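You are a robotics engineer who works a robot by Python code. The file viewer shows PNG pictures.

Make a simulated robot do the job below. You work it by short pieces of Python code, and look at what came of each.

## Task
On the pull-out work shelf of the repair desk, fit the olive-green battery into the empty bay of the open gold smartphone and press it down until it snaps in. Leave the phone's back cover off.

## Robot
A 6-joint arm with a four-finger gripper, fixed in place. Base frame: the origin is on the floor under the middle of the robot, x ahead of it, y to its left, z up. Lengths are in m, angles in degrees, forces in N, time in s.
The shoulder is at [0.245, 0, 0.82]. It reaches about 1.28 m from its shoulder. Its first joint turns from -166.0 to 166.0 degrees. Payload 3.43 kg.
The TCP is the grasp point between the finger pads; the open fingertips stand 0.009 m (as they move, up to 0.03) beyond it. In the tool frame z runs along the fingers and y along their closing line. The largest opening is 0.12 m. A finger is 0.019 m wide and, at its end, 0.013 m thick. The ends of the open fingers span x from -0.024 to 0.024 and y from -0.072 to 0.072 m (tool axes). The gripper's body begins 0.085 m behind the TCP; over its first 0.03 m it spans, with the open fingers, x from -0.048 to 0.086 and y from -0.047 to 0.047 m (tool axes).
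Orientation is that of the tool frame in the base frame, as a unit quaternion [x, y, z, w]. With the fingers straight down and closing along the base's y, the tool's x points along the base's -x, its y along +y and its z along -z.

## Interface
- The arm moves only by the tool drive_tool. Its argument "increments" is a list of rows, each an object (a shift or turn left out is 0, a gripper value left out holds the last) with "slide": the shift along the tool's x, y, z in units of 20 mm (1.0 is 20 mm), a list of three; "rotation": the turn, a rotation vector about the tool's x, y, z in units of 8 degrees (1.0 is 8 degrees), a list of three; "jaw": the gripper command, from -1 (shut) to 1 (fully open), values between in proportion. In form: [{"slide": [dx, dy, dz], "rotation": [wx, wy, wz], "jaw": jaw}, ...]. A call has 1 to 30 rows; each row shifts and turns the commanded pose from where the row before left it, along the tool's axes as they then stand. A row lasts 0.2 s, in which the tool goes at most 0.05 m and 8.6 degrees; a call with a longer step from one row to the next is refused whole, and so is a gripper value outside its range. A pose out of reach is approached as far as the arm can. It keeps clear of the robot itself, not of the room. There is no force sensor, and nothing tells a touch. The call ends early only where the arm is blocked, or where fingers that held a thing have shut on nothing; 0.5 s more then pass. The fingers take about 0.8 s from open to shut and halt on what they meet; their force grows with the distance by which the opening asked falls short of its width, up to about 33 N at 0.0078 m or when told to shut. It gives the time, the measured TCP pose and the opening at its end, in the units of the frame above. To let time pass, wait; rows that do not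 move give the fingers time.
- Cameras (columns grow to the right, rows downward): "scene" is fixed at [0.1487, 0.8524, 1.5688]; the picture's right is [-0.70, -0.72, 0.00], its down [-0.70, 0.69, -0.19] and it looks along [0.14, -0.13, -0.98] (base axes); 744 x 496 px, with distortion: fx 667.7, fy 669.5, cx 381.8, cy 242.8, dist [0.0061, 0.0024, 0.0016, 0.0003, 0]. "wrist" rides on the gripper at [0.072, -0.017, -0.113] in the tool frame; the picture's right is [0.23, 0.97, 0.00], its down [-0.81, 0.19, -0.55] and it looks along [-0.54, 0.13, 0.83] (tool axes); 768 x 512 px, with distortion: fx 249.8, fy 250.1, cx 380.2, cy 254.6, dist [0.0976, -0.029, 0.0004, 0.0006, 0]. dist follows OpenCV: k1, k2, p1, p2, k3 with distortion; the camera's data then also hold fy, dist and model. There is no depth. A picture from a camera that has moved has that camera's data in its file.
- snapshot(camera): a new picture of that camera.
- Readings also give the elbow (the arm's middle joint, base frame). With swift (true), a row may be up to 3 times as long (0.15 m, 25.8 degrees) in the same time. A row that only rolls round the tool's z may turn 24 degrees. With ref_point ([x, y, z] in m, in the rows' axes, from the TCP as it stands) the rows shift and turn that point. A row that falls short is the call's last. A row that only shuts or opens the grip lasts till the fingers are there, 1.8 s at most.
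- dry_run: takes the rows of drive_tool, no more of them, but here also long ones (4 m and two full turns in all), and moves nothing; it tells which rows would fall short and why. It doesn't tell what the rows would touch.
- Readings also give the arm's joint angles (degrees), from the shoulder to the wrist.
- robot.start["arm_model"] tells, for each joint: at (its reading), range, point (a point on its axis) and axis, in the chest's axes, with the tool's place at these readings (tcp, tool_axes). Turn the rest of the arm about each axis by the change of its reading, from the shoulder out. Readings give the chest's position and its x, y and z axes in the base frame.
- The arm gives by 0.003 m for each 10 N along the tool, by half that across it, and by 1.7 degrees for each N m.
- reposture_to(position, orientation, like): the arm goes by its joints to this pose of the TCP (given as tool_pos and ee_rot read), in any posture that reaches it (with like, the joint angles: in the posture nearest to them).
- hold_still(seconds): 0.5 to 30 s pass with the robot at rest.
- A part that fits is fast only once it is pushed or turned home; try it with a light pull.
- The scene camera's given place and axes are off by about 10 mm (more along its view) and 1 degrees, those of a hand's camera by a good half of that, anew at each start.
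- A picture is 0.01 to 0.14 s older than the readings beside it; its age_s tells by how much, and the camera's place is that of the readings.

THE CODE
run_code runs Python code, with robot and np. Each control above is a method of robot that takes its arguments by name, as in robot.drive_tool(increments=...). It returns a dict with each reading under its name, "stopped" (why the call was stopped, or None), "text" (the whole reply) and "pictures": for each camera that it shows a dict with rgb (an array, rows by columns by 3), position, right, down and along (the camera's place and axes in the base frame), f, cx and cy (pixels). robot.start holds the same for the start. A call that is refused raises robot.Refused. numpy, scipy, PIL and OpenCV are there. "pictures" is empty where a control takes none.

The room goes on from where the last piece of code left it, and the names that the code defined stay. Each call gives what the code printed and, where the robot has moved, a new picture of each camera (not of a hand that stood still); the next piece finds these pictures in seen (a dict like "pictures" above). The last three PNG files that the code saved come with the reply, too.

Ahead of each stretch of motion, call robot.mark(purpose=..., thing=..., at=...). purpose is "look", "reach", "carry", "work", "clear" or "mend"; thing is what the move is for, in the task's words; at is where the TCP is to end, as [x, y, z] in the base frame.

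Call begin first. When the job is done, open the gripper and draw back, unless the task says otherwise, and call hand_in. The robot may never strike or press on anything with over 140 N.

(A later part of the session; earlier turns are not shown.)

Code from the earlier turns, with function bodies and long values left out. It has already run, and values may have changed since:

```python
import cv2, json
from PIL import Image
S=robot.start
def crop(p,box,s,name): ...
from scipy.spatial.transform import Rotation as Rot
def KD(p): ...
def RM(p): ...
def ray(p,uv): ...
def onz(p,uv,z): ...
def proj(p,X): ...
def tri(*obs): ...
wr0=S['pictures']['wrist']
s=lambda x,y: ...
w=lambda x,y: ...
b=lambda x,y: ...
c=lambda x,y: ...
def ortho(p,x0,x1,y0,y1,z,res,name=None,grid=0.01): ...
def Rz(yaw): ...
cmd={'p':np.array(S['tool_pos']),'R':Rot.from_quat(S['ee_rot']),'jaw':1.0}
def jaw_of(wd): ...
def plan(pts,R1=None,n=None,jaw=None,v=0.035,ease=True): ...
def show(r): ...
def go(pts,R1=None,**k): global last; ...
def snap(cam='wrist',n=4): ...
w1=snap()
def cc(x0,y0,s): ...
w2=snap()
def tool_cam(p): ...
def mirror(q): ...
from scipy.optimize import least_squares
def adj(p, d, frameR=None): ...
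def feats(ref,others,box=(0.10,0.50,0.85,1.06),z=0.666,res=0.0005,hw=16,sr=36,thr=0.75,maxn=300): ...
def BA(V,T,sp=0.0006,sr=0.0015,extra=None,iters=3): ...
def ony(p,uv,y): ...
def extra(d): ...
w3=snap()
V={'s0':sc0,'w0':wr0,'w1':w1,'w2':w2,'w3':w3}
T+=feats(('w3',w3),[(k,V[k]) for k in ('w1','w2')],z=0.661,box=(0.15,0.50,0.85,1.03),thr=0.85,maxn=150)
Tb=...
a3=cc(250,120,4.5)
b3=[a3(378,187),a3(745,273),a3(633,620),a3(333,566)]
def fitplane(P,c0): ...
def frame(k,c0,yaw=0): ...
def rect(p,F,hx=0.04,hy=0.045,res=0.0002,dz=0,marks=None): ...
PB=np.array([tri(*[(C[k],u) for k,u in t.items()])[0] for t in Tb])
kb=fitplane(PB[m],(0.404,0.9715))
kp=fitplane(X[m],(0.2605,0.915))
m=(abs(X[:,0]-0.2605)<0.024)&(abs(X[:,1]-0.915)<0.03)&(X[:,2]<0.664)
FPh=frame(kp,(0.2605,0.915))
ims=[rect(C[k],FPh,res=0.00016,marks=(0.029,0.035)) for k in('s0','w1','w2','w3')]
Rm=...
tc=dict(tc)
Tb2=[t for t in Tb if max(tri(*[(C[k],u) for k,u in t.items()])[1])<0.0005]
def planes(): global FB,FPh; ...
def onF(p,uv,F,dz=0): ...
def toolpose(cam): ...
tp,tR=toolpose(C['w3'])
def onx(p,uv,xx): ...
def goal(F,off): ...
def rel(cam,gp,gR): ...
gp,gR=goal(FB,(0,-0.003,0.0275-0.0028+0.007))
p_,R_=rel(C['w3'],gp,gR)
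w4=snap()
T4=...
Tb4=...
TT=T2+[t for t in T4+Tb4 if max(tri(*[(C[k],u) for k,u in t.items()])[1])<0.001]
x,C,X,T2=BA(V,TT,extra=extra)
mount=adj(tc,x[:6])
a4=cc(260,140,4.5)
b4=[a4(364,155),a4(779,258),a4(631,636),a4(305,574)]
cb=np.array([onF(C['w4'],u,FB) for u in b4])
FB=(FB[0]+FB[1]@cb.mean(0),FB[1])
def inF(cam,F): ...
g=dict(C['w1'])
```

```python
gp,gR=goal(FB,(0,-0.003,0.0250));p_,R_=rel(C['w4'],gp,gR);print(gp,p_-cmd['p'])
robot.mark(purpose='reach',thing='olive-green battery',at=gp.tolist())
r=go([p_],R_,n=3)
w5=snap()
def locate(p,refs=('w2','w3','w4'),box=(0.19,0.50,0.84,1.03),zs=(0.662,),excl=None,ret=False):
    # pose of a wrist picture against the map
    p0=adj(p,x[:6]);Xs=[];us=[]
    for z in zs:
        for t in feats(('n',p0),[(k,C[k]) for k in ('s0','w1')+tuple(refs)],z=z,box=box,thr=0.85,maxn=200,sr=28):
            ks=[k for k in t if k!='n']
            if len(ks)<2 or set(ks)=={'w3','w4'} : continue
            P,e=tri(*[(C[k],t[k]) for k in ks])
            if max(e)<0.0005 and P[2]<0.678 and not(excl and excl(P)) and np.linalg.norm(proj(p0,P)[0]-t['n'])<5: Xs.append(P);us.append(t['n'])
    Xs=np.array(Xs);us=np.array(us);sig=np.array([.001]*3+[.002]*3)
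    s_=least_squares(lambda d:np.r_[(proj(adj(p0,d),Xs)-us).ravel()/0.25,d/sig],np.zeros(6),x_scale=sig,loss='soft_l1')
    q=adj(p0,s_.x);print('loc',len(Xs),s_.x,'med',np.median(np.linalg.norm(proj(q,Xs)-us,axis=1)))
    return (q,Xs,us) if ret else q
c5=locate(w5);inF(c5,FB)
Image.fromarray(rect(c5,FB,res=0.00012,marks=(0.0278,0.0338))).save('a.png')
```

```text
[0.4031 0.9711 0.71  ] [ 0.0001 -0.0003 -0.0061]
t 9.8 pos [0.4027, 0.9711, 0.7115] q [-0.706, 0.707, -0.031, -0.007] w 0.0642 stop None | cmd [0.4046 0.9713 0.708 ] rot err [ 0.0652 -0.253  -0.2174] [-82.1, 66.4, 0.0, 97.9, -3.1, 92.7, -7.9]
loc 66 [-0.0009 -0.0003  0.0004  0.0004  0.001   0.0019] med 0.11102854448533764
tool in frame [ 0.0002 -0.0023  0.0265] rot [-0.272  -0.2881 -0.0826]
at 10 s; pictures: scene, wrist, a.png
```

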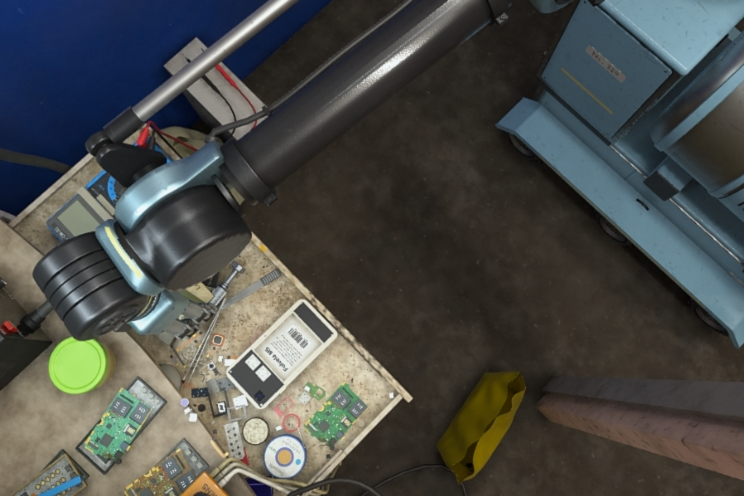

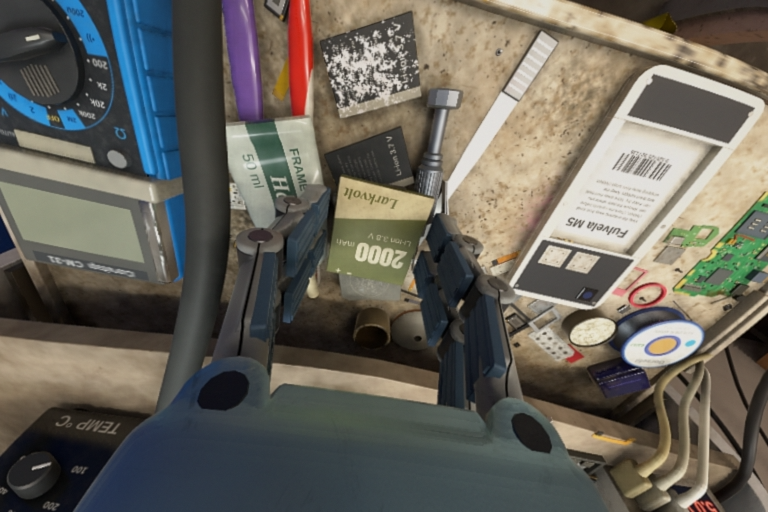

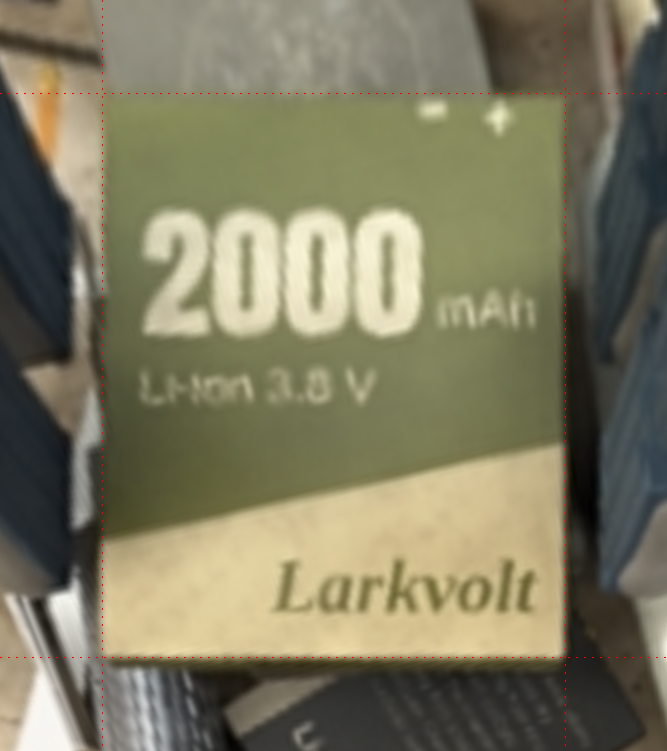

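```python
tt=feats(('n',c5),[(k,C[k]) for k in ('s0','w2','w3','w4')],z=0.673,box=(0.43,0.50,0.905,0.985),res=0.0003,hw=18,sr=28,thr=0.8,maxn=25)
for t in tt:
    ks=[k for k in t if k!='n']
    if len(ks)>2:
        P,e=tri(*[(C[k],t[k]) for k in ks]);print(P,max(e),proj(c5,P)[0]-t['n'])
gp,gR=goal(FB,(0,-0.003,0.0250));p_,R_=rel(c5,gp,gR);print(gp,p_-cmd['p'])
r=go([p_],n=2)
w6=snap();c6=locate(w6);inF(c6,FB)
Image.fromarray(rect(c6,FB,res=0.00012,marks=(0.0278,0.0338))).save('a.png')
```

```text
[0.4732 0.9543 0.6721] 0.0002 [ 1.084  -0.8507]
[0.4658 0.9534 0.6719] 0.0002 [-0.0911 -0.7524]
[0.4643 0.9578 0.6722] 0.0003 [-0.165 -0.766]
[0.4713 0.9594 0.6723] 0.0001 [ 1.0621 -0.8116]
[0.461  0.9351 0.6709] 0.0 [-0.62   -0.5938]
[0.4848 0.9333 0.673 ] 0.0015 [ 1.9058 -0.1562]
[0.4575 0.916  0.6675] 0.0002 [ 0.3046 -0.8773]
[0.4591 0.9411 0.671 ] 0.0001 [-0.5111 -0.5537]
[0.4874 0.9285 0.6737] 0.0002 [1.4678 0.3398]
[0.4598 0.946  0.6712] 0.0001 [-0.2616 -0.3776]
[0.4384 0.9121 0.6653] 0.0002 [-0.072   0.2348]
[0.4714 0.9235 0.6729] 0.0002 [-0.9435 -0.2413]
[0.4794 0.9465 0.6717] 0.0001 [ 1.6422 -0.8944]
[0.4556 0.9478 0.6714] 0.0001 [-0.4406 -0.3872]
[0.4855 0.9446 0.6717] 0.0001 [ 2.2287 -0.3658]
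[0.4724 0.9291 0.6723] 0.0008 [-0.8366 -0.0927]
[0.4031 0.9711 0.71  ] [-0.0002 -0.0007 -0.0014]
t 10.6 pos [0.4027, 0.9707, 0.7098] q [0.707, -0.707, 0.031, 0.007] w 0.0642 stop None | cmd [0.4044 0.9706 0.7065] rot err [ 0.0661 -0.2494 -0.1364] [-82.1, 66.3, 0.0, 98.2, -3.2, 92.7, -8.0]
loc 66 [ 0.0001 -0.0001  0.0015  0.0011  0.0014  0.002 ] med 0.10646621262990408
tool in frame [ 0.0001 -0.003   0.0254] rot [-0.2056 -0.3404  0.0024]
at 11 s; pictures: scene, wrist, a.png
```

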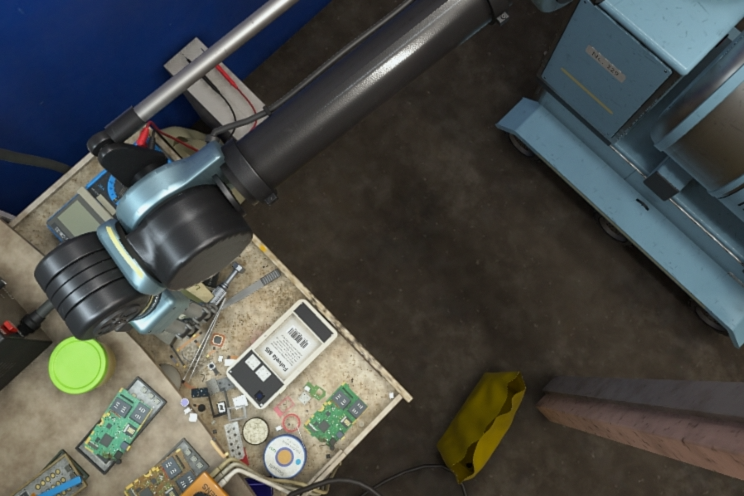

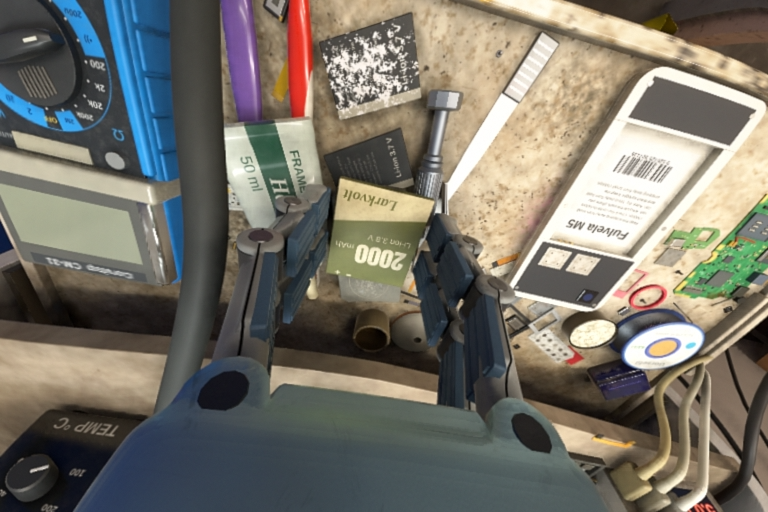

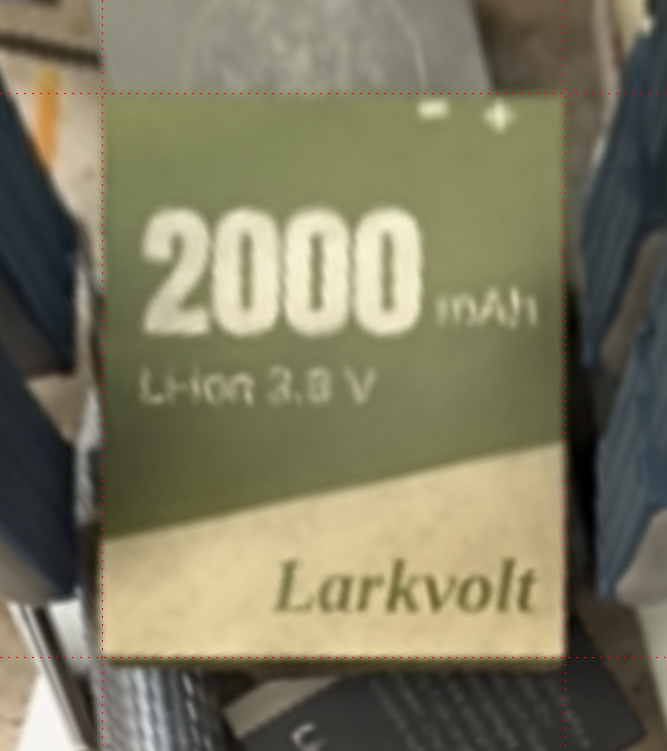

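```python
r=robot.drive_tool(increments=[{'jaw':jaw_of(0.0505)}]);last=r;show(r)
w7=snap();c7=locate(w7,excl=lambda P:P[0]>0.43 and P[1]>0.90);inF(c7,FB)
Image.fromarray(rect(c7,FB,res=0.00012,marks=(0.0278,0.0338))).save('a.png');crop((255*(w7['rgb']/255.)**0.7).astype(np.uint8),(260,140,490,340),4.5,'b.png')
```

```text
t 11.5 pos [0.4028, 0.9696, 0.7094] q [0.707, -0.706, 0.029, 0.006] w 0.0559 stop None | cmd [0.4044 0.9706 0.7065] rot err [ 0.3057 -0.1673 -0.054 ] [-82.1, 65.8, 0.0, 98.7, -3.0, 92.4, -8.0]
loc 63 [-0.0004  0.0002 -0.0005  0.0008  0.0016  0.0012] med 0.1025361591830304
tool in frame [-0.0001 -0.0036  0.0251] rot [ 0.0147 -0.2429  0.0057]
at 12 s; pictures: scene, wrist, a.png, b.png
```

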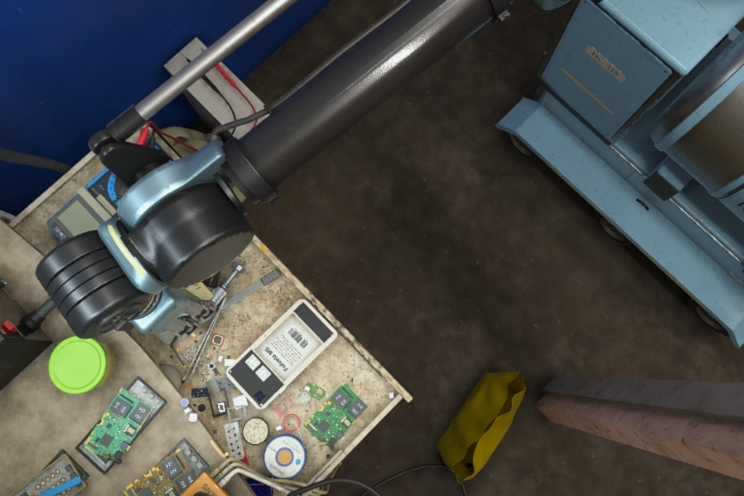

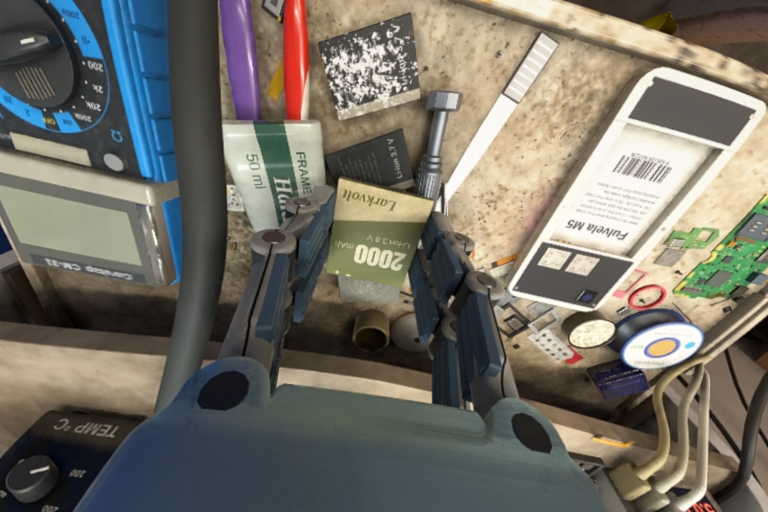

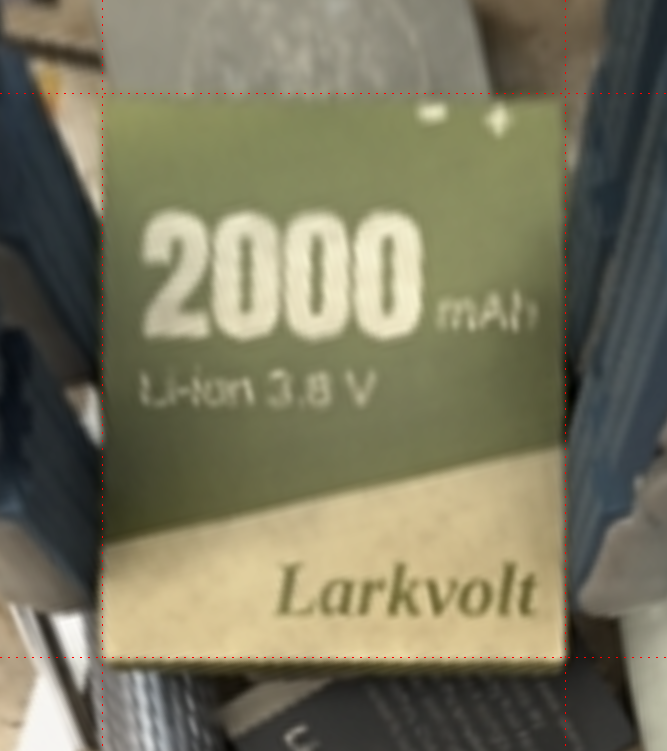

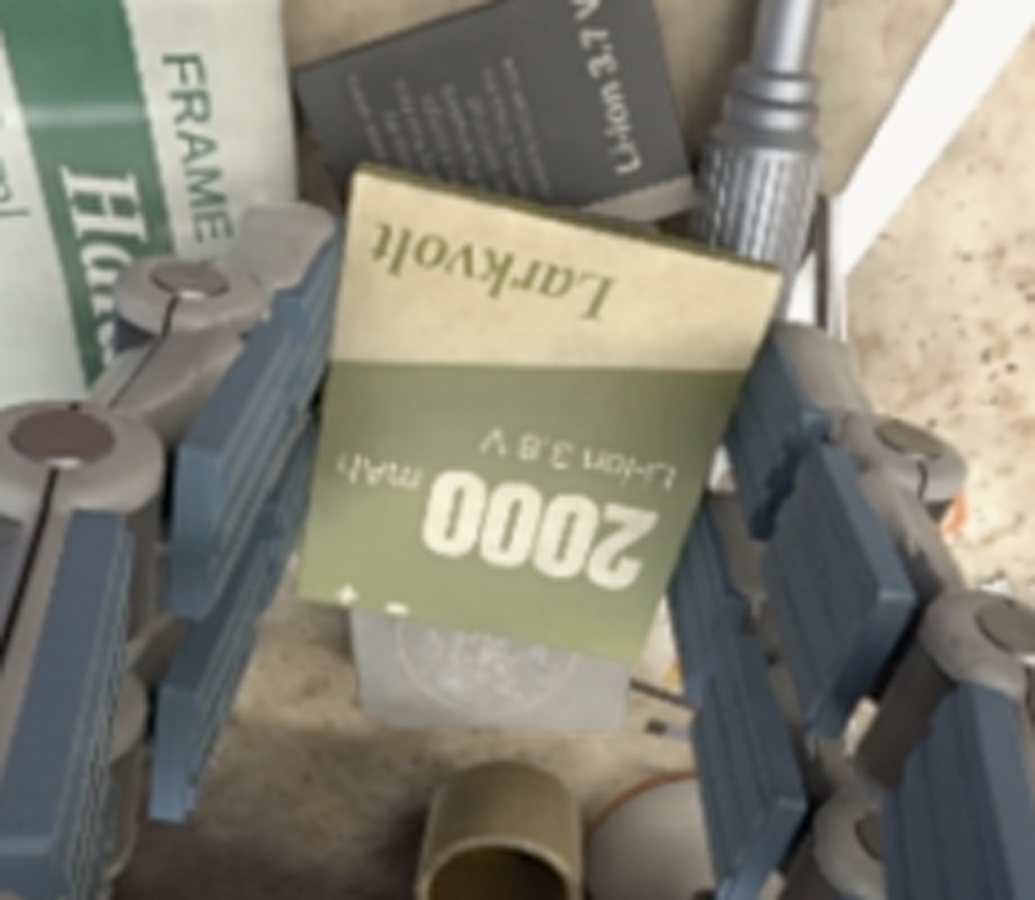

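```python
robot.mark(purpose='carry',thing='olive-green battery',at=[0.2608,0.912,0.70])
r=go([cmd['p']+[-0.002,0,0.015]],n=4)
w8=snap();c8=locate(w8,excl=lambda P:P[0]>0.43 and P[1]>0.90);inF(c8,FB)
def carryF(F,ca,cb_): # frame that rides with the camera
    R=RM(cb_)@RM(ca).T;return cb_['position']+R@(F[0]-ca['position']),R@F[1]
F8=carryF(FB,c7,c8)
Image.fromarray(np.hstack([rect(c7,FB,res=0.00014,marks=(0.0278,0.0338)),rect(c8,F8,res=0.00014,marks=(0.0278,0.0338))])).save('a.png')
```

```text
t 12.8 pos [0.401, 0.9699, 0.7219] q [0.708, -0.706, 0.027, 0.006] w 0.0559 stop None | cmd [0.4024 0.9706 0.7215] rot err [ 0.4683 -0.0016  0.0249] [-82.1, 65.4, 0.0, 97.3, -2.8, 92.4, -7.9]
loc 50 [-0.0003 -0.0015  0.0004 -0.0003 -0.0013 -0.0013] med 0.08207957050859269
tool in frame [-0.0018 -0.0039  0.0385] rot [ 0.2296 -0.1014  0.0319]
at 13 s; pictures: scene, wrist, a.png
```

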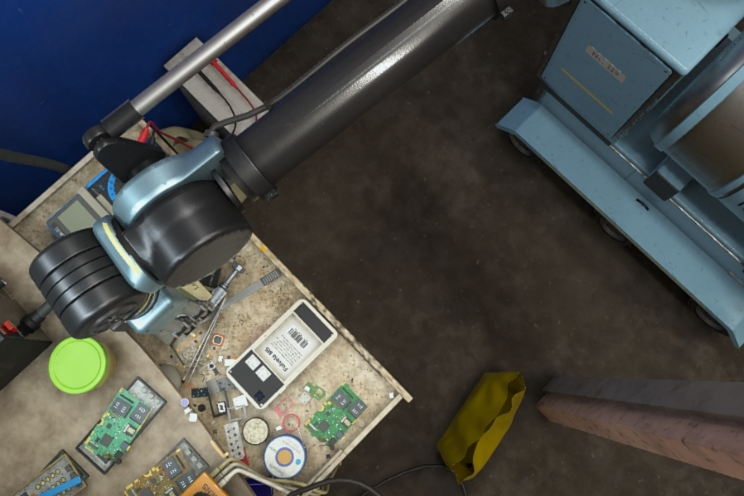

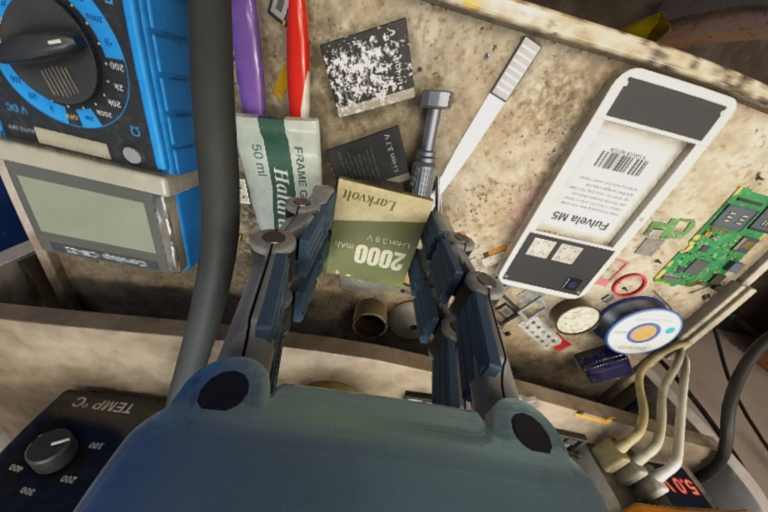

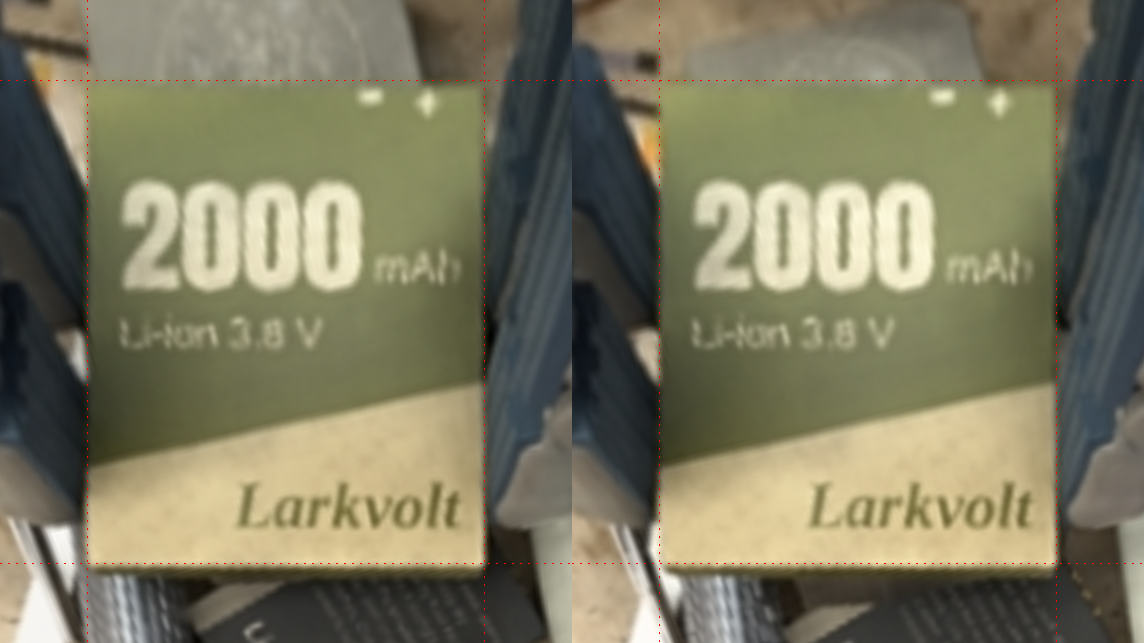

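```python
from scipy.ndimage import map_coordinates, gaussian_filter1d, gaussian_filter
def samp(p,P,ch=None):
    uv=proj(p,P.reshape(-1,3));g=p['rgb'].astype(float);g=g.mean(2) if ch is None else g@np.array(ch)
    return map_coordinates(g,[uv[:,1],uv[:,0]],order=3).reshape(P.shape[:-1])
def edge(p,F,axis,at,rng,ch=None,span=0.0015,dz=0,sign=0):
    s_=np.arange(at-span-0.001,at+span+0.001,0.00005);t=np.linspace(*rng,40);A,B=np.meshgrid(s_,t)
    L=np.stack([A,B,A*0+dz] if axis==0 else [B,A,A*0+dz],-1);pr=samp(p,F[0]+L@F[1].T,ch).mean(0)
    d=gaussian_filter1d(pr,3,order=1)[20:-20];i=np.argmax(abs(d) if sign==0 else sign*d);return round(s_[20+i]*1000,2),round(d[i],1)
for k,cam in list(C.items())+[('c7',c7),('c8',c8)]:
    if k=='w0':continue
    print(k,'L',edge(cam,FPh,0,-0.0285,(-0.032,-0.02),sign=-1),edge(cam,FPh,0,-0.0285,(0.02,0.032),sign=-1),'R',edge(cam,FPh,0,0.0285,(-0.032,-0.02),sign=1),edge(cam,FPh,0,0.0285,(0.02,0.032),sign=1),'N',edge(cam,FPh,1,-0.0335,(-0.025,0.025),sign=-1),'F',edge(cam,FPh,1,0.036,(-0.025,0.005),sign=1))
    print('   boards N',edge(cam,FPh,1,-0.036,(-0.025,-0.01),sign=1),edge(cam,FPh,1,-0.036,(0.01,0.025),sign=1),'F',edge(cam,FPh,1,0.0385,(-0.028,-0.012),sign=-1),'nearboard LR',edge(cam,FPh,0,-0.030,(-0.048,-0.039),sign=-1),edge(cam,FPh,0,0.030,(-0.048,-0.039),sign=1),'farboard LR',edge(cam,FPh,0,-0.032,(0.058,0.072),sign=-1),edge(cam,FPh,0,0.032,(0.058,0.072),sign=1))
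def batedges(cam,F):
    print('bat L',edge(cam,F,0,-0.0278,(-0.032,-0.022),sign=1),edge(cam,F,0,-0.0278,(0.022,0.032),ch=[0,1,-1],sign=1),'R',edge(cam,F,0,0.0278,(-0.032,-0.022),sign=-1),edge(cam,F,0,0.0278,(0.022,0.032),ch=[0,1,-1],sign=-1),'N',edge(cam,F,1,-0.034,(-0.025,-0.01),sign=1),edge(cam,F,1,-0.034,(0.01,0.025),sign=1),'F',edge(cam,F,1,0.0335,(-0.025,0.005),ch=[0,1,-1],sign=-1))
for k in('s0','w3','w4'):batedges(C[k],FB)
batedges(c8,F8)
gx,gy=np.meshgrid(np.arange(-0.026,0.026,0.0004),np.arange(-0.032,0.032,0.0004));GL=np.stack([gx,gy,gx*0],-1)
def hp(a):
    a=gaussian_filter(a,1)-gaussian_filter(a,6);return a/np.sqrt(gaussian_filter(a*a,12)+20)
tmpl=hp(samp(C['w4'],FB[0]+GL@FB[1].T))
def movF(F,d): return F[0]+F[1]@d[:3],F[1]@Rot.from_rotvec(d[3:]).as_matrix()
def fitbat(cam,F):
    sc_=np.array([.001]*3+[.02]*3)
    def f(d):
        G=movF(F,d*sc_);return (hp(samp(cam,G[0]+GL@G[1].T))-tmpl).ravel()
    s_=least_squares(f,np.full(6,1e-3),diff_step=None,max_nfev=25);print('fitbat',s_.x*sc_,np.std(s_.fun));return movF(F,s_.x*sc_)
F8b=fitbat(c8,F8);fitbat(C['w3'],FB);fitbat(c5,FB);fitbat(C['s0'],FB);batedges(c8,F8b)
```

```text
s0 L (np.float64(-29.2), np.float64(-1.2)) (np.float64(-28.9), np.float64(-0.8)) R (np.float64(28.8), np.float64(1.7)) (np.float64(28.9), np.float64(1.4)) N (np.float64(-33.65), np.float64(-1.1)) F (np.float64(36.25), np.float64(1.2))
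   boards N (np.float64(-36.0), np.float64(3.8)) (np.float64(-35.95), np.float64(3.9)) F (np.float64(38.4), np.float64(-4.0)) nearboard LR (np.float64(-29.9), np.float64(-3.7)) (np.float64(29.55), np.float64(4.0)) farboard LR (np.float64(-31.7), np.float64(-3.7)) (np.float64(31.8), np.float64(3.6))
w1 L (np.float64(-29.05), np.float64(-1.8)) (np.float64(-28.75), np.float64(-1.9)) R (np.float64(28.8), np.float64(2.6)) (np.float64(28.95), np.float64(2.6)) N (np.float64(-34.05), np.float64(-0.7)) F (np.float64(35.75), np.float64(3.6))
   boards N (np.float64(-36.0), np.float64(4.9)) (np.float64(-35.95), np.float64(4.8)) F (np.float64(38.3), np.float64(-4.1)) nearboard LR (np.float64(-29.95), np.float64(-5.5)) (np.float64(29.75), np.float64(5.6)) farboard LR (np.float64(-31.6), np.float64(-4.3)) (np.float64(31.8), np.float64(4.1))
w2 L (np.float64(-28.8), np.float64(-4.3)) (np.float64(-28.6), np.float64(-3.9)) R (np.float64(28.7), np.float64(1.5)) (np.float64(29.0), np.float64(1.6)) N (np.float64(-33.9), np.float64(-1.9)) F (np.float64(36.0), np.float64(4.1))
   boards N (np.float64(-35.85), np.float64(6.8)) (np.float64(-35.85), np.float64(7.1)) F (np.float64(38.25), np.float64(-4.2)) nearboard LR (np.float64(-30.1), np.float64(-6.9)) (np.float64(29.7), np.float64(7.3)) farboard LR (np.float64(-31.75), np.float64(-4.9)) (np.float64(32.0), np.float64(4.8))
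w3 L (np.float64(-28.6), np.float64(-4.5)) (np.float64(-28.4), np.float64(-4.0)) R (np.float64(28.4), np.float64(0.2)) (np.float64(29.3), np.float64(0.3)) N (np.float64(-33.9), np.float64(-2.4)) F (np.float64(36.1), np.float64(3.1))
   boards N (np.float64(-35.75), np.float64(8.3)) (np.float64(-35.85), np.float64(8.3)) F (np.float64(38.3), np.float64(-5.4)) nearboard LR (np.float64(-29.95), np.float64(-5.7)) (np.float64(29.8), np.float64(6.1)) farboard LR (np.float64(-31.6), np.float64(-4.9)) (np.float64(32.1), np.float64(5.4))
w4 L (np.float64(-28.65), np.float64(-4.5)) (np.float64(-28.45), np.float64(-3.8)) R (np.float64(28.75), np.float64(0.6)) (np.float64(29.15), np.float64(0.5)) N (np.float64(-33.75), np.float64(-4.2)) F (np.float64(36.1), np.float64(3.4))
   boards N (np.float64(-35.7), np.float64(8.8)) (np.float64(-35.8), np.float64(9.7)) F (np.float64(38.35), np.float64(-6.8)) nearboard LR (np.float64(-30.15), np.float64(-6.8)) (np.float64(29.75), np.float64(7.0)) farboard LR (np.float64(-31.5), np.float64(-5.7)) (np.float64(32.15), np.float64(6.2))
c7 L (np.float64(-28.65), np.float64(-4.4)) (np.float64(-28.35), np.float64(-3.9)) R (np.float64(28.75), np.float64(0.6)) (np.float64(29.15), np.float64(0.2)) N (np.float64(-33.8), np.float64(-3.5)) F (np.float64(36.1), np.float64(3.2))
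   boards N (np.float64(-35.75), np.float64(7.3)) (np.float64(-35.85), np.float64(8.0)) F (np.float64(38.25), np.float64(-5.8)) nearboard LR (np.float64(-30.2), np.float64(-6.7)) (np.float64(29.8), np.float64(7.1)) farboard LR (np.float64(-31.45), np.float64(-5.0)) (np.float64(32.2), np.float64(5.8))
c8 L (np.float64(-28.6), np.float64(-4.8)) (np.float64(-28.4), np.float64(-3.6)) R (np.float64(28.75), np.float64(0.5)) (np.float64(29.4), np.float64(0.1)) N (np.float64(-33.8), np.float64(-3.9)) F (np.float64(36.05), np.float64(3.1))
   boards N (np.float64(-35.75), np.float64(9.1)) (np.float64(-35.85), np.float64(9.2)) F (np.float64(38.2), np.float64(-7.2)) nearboard LR (np.float64(-30.05), np.float64(-6.3)) (np.float64(29.8), np.float64(7.2)) farboard LR (np.float64(-31.6), np.float64(-6.0)) (np.float64(32.15), np.float64(6.0))
bat L (np.float64(-28.1), np.float64(2.6)) (np.float64(-28.6), np.float64(0.4)) R (np.float64(28.0), np.float64(-3.8)) (np.float64(28.15), np.float64(-0.5)) N (np.float64(-33.9), np.float64(3.5)) (np.float64(-34.15), np.float64(4.0)) F (np.float64(34.15), np.float64(-0.5))
bat L (np.float64(-28.2), np.float64(4.1)) (np.float64(-28.0), np.float64(0.4)) R (np.float64(27.75), np.float64(-7.0)) (np.float64(27.9), np.float64(-0.7)) N (np.float64(-33.8), np.float64(7.1)) (np.float64(-33.8), np.float64(7.1)) F (np.float64(33.85), np.float64(-0.5))
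bat L (np.float64(-28.2), np.float64(4.5)) (np.float64(-27.8), np.float64(0.4)) R (np.float64(27.6), np.float64(-6.7)) (np.float64(27.7), np.float64(-0.8)) N (np.float64(-33.8), np.float64(6.5)) (np.float64(-33.8), np.float64(6.6)) F (np.float64(33.7), np.float64(-0.6))
bat L (np.float64(-28.7), np.float64(3.1)) (np.float64(-29.3), np.float64(0.6)) R (np.float64(27.65), np.float64(-5.9)) (np.float64(28.1), np.float64(-0.7)) N (np.float64(-34.25), np.float64(6.1)) (np.float64(-34.35), np.float64(5.9)) F (np.float64(33.3), np.float64(-0.6))
fitbat [ 0.0001 -0.0005 -0.0001  0.0016  0.0109  0.0035] 0.1784808617595834
fitbat [ 0.      0.0001 -0.      0.0025  0.0024  0.0004] 0.16637371208133755
fitbat [ 0.0001  0.0001 -0.0003  0.0003  0.0021  0.0002] 0.1616546730199275
fitbat [-0.0008 -0.0007  0.0031  0.0013  0.0009 -0.0001] 0.3160098103247281
bat L (np.float64(-29.1), np.float64(3.4)) (np.float64(-29.3), np.float64(0.6)) R (np.float64(27.5), np.float64(-6.0)) (np.float64(28.1), np.float64(-0.7)) N (np.float64(-33.75), np.float64(6.1)) (np.float64(-33.85), np.float64(5.9)) F (np.float64(33.7), np.float64(-0.6))
at 13 s; pictures: none, as the robot has not moved
```

```python
FBay=movF(FPh,np.array([0.0001,0.0011,0,0,0,-0.003]))
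FH=movF(F8,np.array([-0.0001,-0.0005,-0.0001,0.001,0.007,-0.001]))
def bat_in_bay(cam,FH_=None):
    G=carryF(FH if FH_ is None else FH_,c8,cam);print('battery in bay mm',(G[0]-FBay[0])@FBay[1]*1000,'deg',np.degrees(Rot.from_matrix(FBay[1].T@G[1]).as_rotvec()));return G
def batgoal(cam,off):
    G=carryF(FH,c8,cam);tp,tR=toolpose(cam);R=FBay[1]@G[1].T
    return FBay[0]+FBay[1]@np.array(off)+R@(tp-G[0]),Rot.from_matrix(R)*tR
gp,gR=batgoal(c8,(0,-0.0001,0.0095));p_,R_=rel(c8,gp,gR);print(gp,p_,np.degrees((R_*Rz(90).inv()).as_rotvec()))
r=go([(0.37,0.958,0.728),(0.29,0.922,0.722),p_],R_,n=11)
ex=lambda P:(P[0]>0.36 and P[1]>0.90)
w9=snap();c9=locate(w9,box=(0.13,0.44,0.84,1.03),excl=ex);G=bat_in_bay(c9);fitbat(c9,G)
def boards(cam,F=None):
    F=FPh if F is None else F
    e=lambda *a,**k:float(edge(cam,F,*a,**k)[0])
    print('near board LR',e(0,-0.030,(-0.048,-0.040),sign=-1),e(0,0.030,(-0.048,-0.040),sign=1),'near edge',e(1,-0.0528,(-0.025,-0.01),sign=-1),e(1,-0.0528,(0.01,0.025),sign=-1),'inner',e(1,-0.036,(-0.025,-0.01),sign=1),e(1,-0.036,(0.01,0.025),sign=1),'far board LR',e(0,-0.032,(0.058,0.072),sign=-1),e(0,0.032,(0.058,0.072),sign=1),'far edge',e(1,0.080,(-0.005,0.025),sign=1))
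for cam in(C['w2'],C['w4'],c9):boards(cam)
crop(w9,(280,120,490,330),4.5,'a.png')
```

```text
[0.2605 0.912  0.7039] [0.2619 0.9117 0.702 ] [ 1.0883 -0.4108  0.0356]
t 15.4 pos [0.2578, 0.9116, 0.7039] q [-0.706, 0.708, 0.003, 0.012] w 0.0559 stop None | cmd [0.2619 0.9117 0.702 ] rot err [ 0.128  -0.3166 -0.2003] [-90.1, 53.1, 0.0, 112.5, -1.5, 88.8, 0.2]
loc 60 [-0.0014  0.0011 -0.0012  0.0022  0.0014  0.0003] med 0.2695450904997496
battery in bay mm [-0.5149  0.2302  9.8829] deg [-0.3893 -0.2396 -0.0348]
fitbat [0.0002 0.0001 0.     0.0011 0.0052 0.0044] 0.22284411191389997
near board LR -30.1 29.7 near edge -53.7 -53.8 inner -35.85 -35.85 far board LR -31.75 32.0 far edge 79.85
near board LR -30.15 29.75 near edge -53.65 -53.75 inner -35.7 -35.8 far board LR -31.5 32.15 far edge 80.0
near board LR -30.05 29.85 near edge -53.65 -53.7 inner -35.75 -35.9 far board LR -31.6 32.15 far edge 79.7
at 15 s; pictures: scene, wrist, a.png
```

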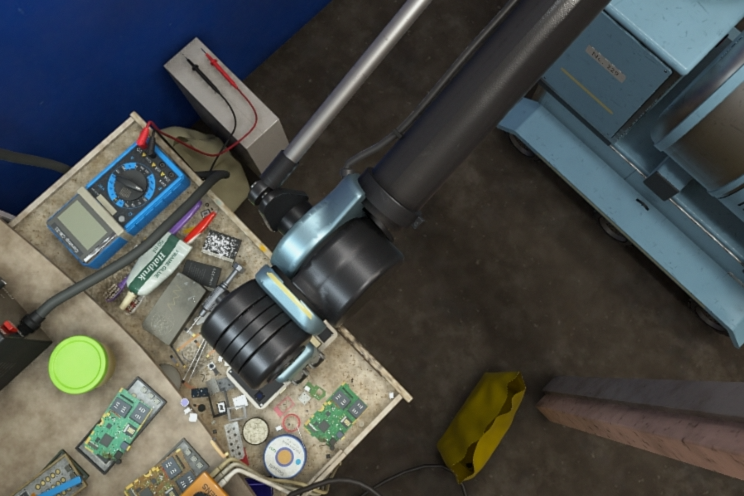

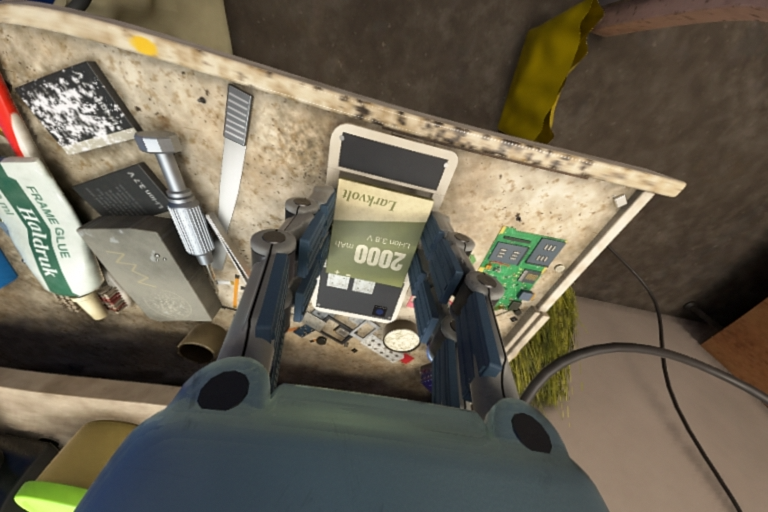

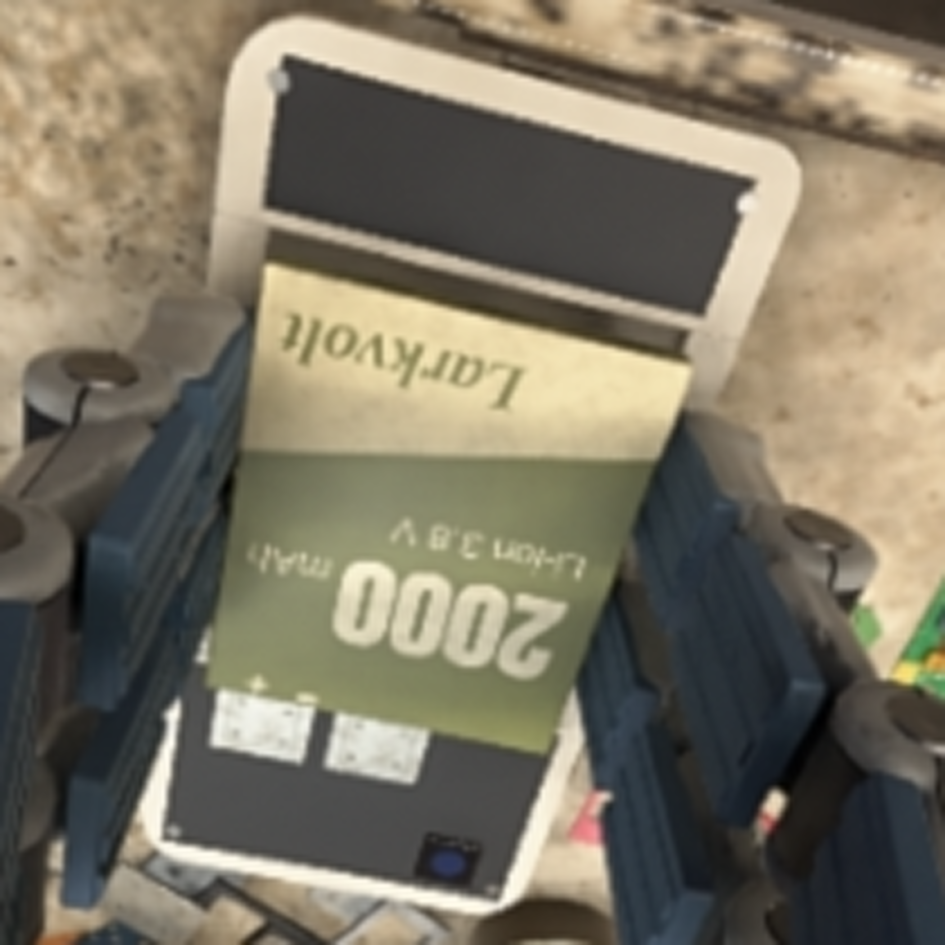

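```python
FH=movF(FH,np.array([0.0001,0.0001,0,0.0005,0.002,0.002]))
gp,gR=batgoal(c9,(0,-0.0001,0.0057));p_,R_=rel(c9,gp,gR);print(gp,p_-cmd['p'])
r=go([p_],R_,n=3)
w10=snap();c10=locate(w10,box=(0.13,0.40,0.84,1.03),excl=ex,zs=(0.662,0.669));G=bat_in_bay(c10);fitbat(c10,G);boards(c10)
crop(w10,(280,120,490,330),4.5,'a.png')
```

```text
[0.2603 0.912  0.7001] [ 0.0005 -0.0005 -0.0042]
t 16.2 pos [0.2613, 0.9109, 0.6985] q [-0.706, 0.708, 0.008, 0.01] w 0.0559 stop None | cmd [0.2623 0.9112 0.6978] rot err [ 0.0099  0.1254 -0.1164] [-89.9, 53.1, 0.0, 113.2, -1.0, 88.5, 0.0]
loc 126 [-0.0005  0.0005  0.0002  0.0012 -0.0001  0.0002] med 0.2989134540894114
battery in bay mm [-0.0683 -0.6573  5.7563] deg [-0.02    0.2656  0.0465]
fitbat [ 0.0001 -0.      0.      0.0006  0.0036  0.0023] 0.22932919058777607
near board LR -30.15 29.8 near edge -53.7 -53.7 inner -35.75 -35.9 far board LR -31.6 32.15 far edge 79.85
at 16 s; pictures: scene, wrist, a.png
```

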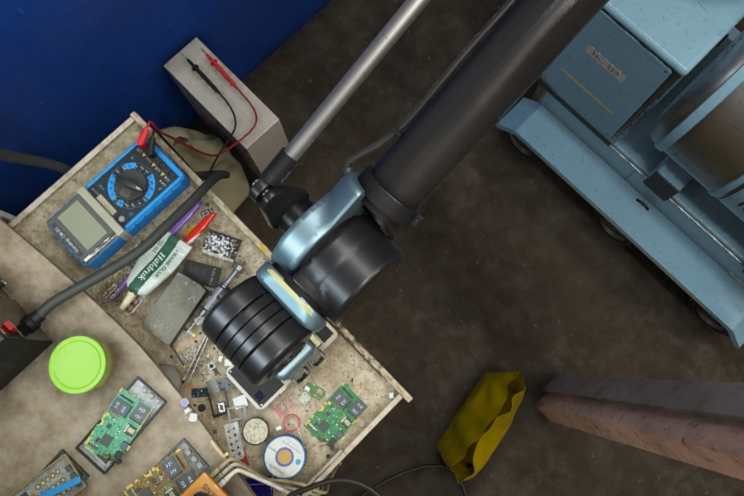

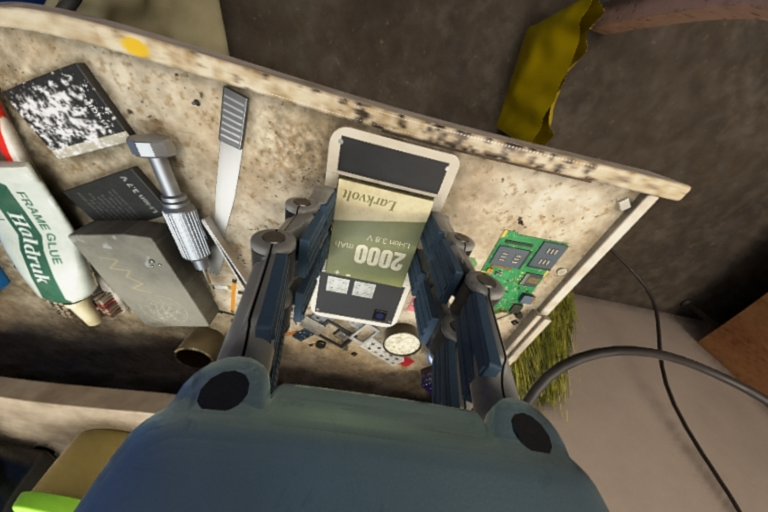

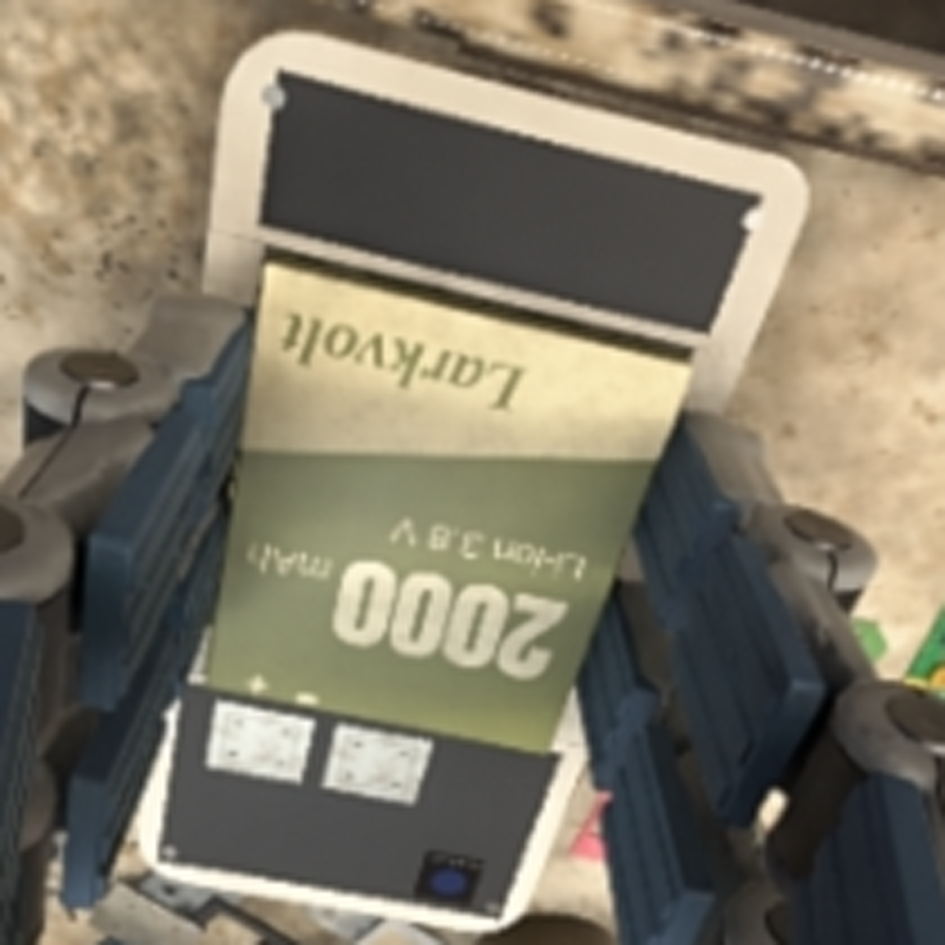

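```python
gp,gR=batgoal(c10,(0,-0.0001,0.0020));p_,R_=rel(c10,gp,gR);print(gp,p_-cmd['p'])
r=go([cmd['p']+[0,0.0005,-0.001],cmd['p']+[0,0.0006,-0.0038]],n=3)
w11=snap();c11=locate(w11,box=(0.13,0.40,0.84,1.03),excl=ex,zs=(0.662,0.669));G=bat_in_bay(c11);fitbat(c11,G);boards(c11)
crop(w11,(280,120,490,330),4.5,'a.png')
```

```text
[0.2603 0.9121 0.6964] [-0.0001  0.0006 -0.0037]
t 17.0 pos [0.2616, 0.9114, 0.6981] q [-0.706, 0.708, 0.009, 0.009] w 0.0559 stop None | cmd [0.2623 0.9118 0.694 ] rot err [ 0.01    0.2875 -0.1143] [-89.8, 53.3, 0.0, 113.1, -0.8, 88.6, -0.1]
loc 124 [ 0.0007  0.0003 -0.0008  0.0001 -0.0033 -0.0007] med 0.3222294317287776
battery in bay mm [ 0.0535 -0.1772  5.4692] deg [-0.0365  0.3904  0.0307]
fitbat [ 0.0001 -0.      0.      0.0005  0.0034  0.0024] 0.23028295215957592
near board LR -30.25 29.7 near edge -53.6 -53.7 inner -35.65 -35.85 far board LR -31.35 32.3 far edge 79.55
at 17 s; pictures: scene, wrist, a.png
```

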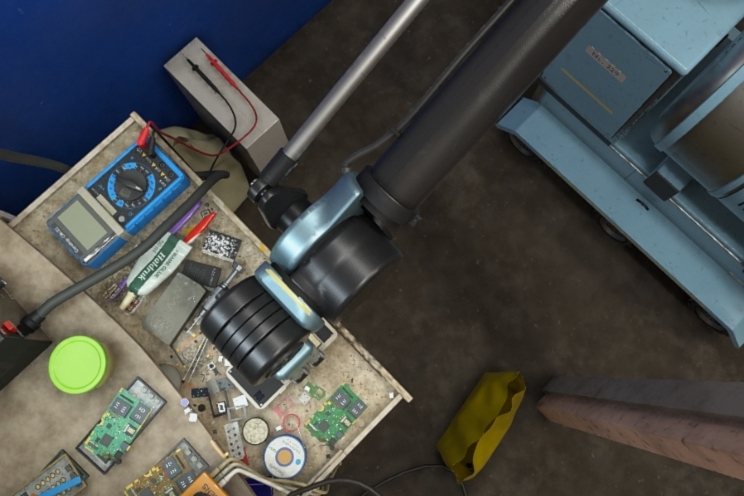

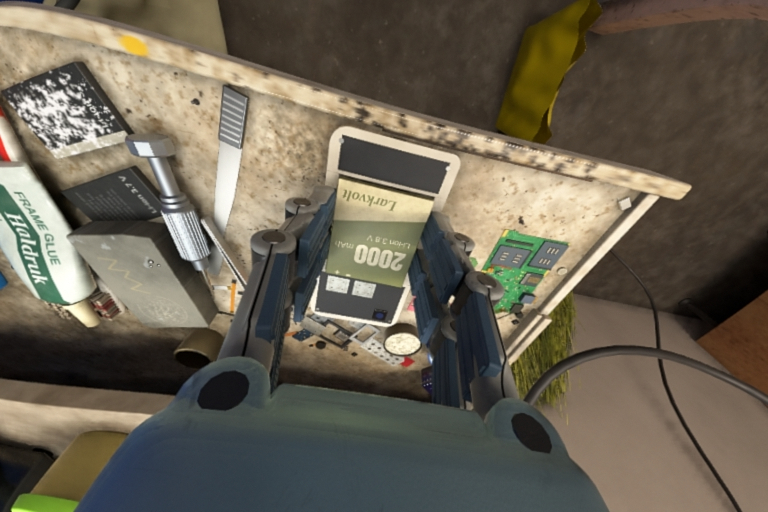

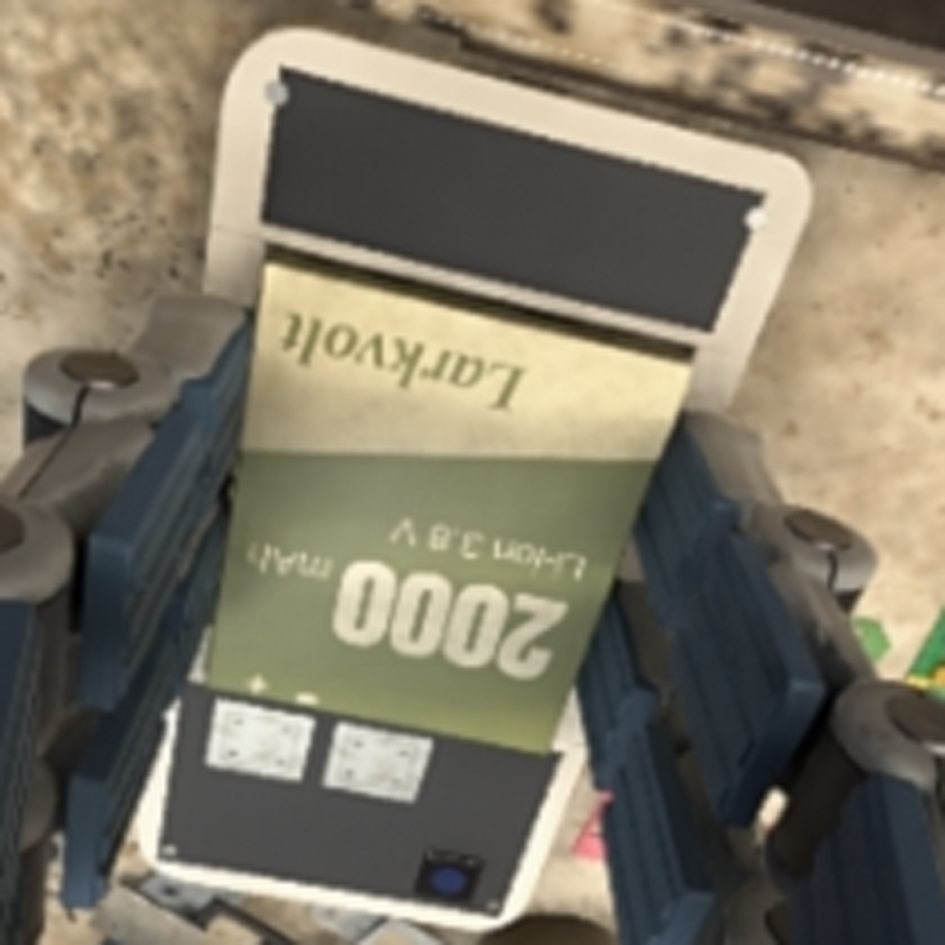

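```python
def gam(p,g=0.6):
    q=dict(p);q['rgb']=(255*(p['rgb']/255.)**g).astype(np.uint8);return q
def z_(p,box,s=9):
    x0,y0,x1,y1=box;return cv2.resize(gam(p)['rgb'][y0:y1,x0:x1],None,fx=s,fy=s,interpolation=cv2.INTER_CUBIC)
Image.fromarray(np.vstack([np.hstack([z_(p,(275,165,350,225),7) for p in(w4,w9,w11)]),np.hstack([z_(p,(405,185,480,260),7) for p in(w4,w9,w11)])])).save('a.png')
d=np.clip(128+4*(w11['rgb'].astype(float)-w10['rgb']),0,255).astype(np.uint8);crop(d,(230,120,540,380),3.5,'b.png')
Image.fromarray(rect(gam(c11),FBay,hx=0.05,hy=0.05,res=0.0001,marks=(0.02875,0.03495))).save('c.png')
```

```text
at 17 s; pictures: a.png, b.png, c.png
```

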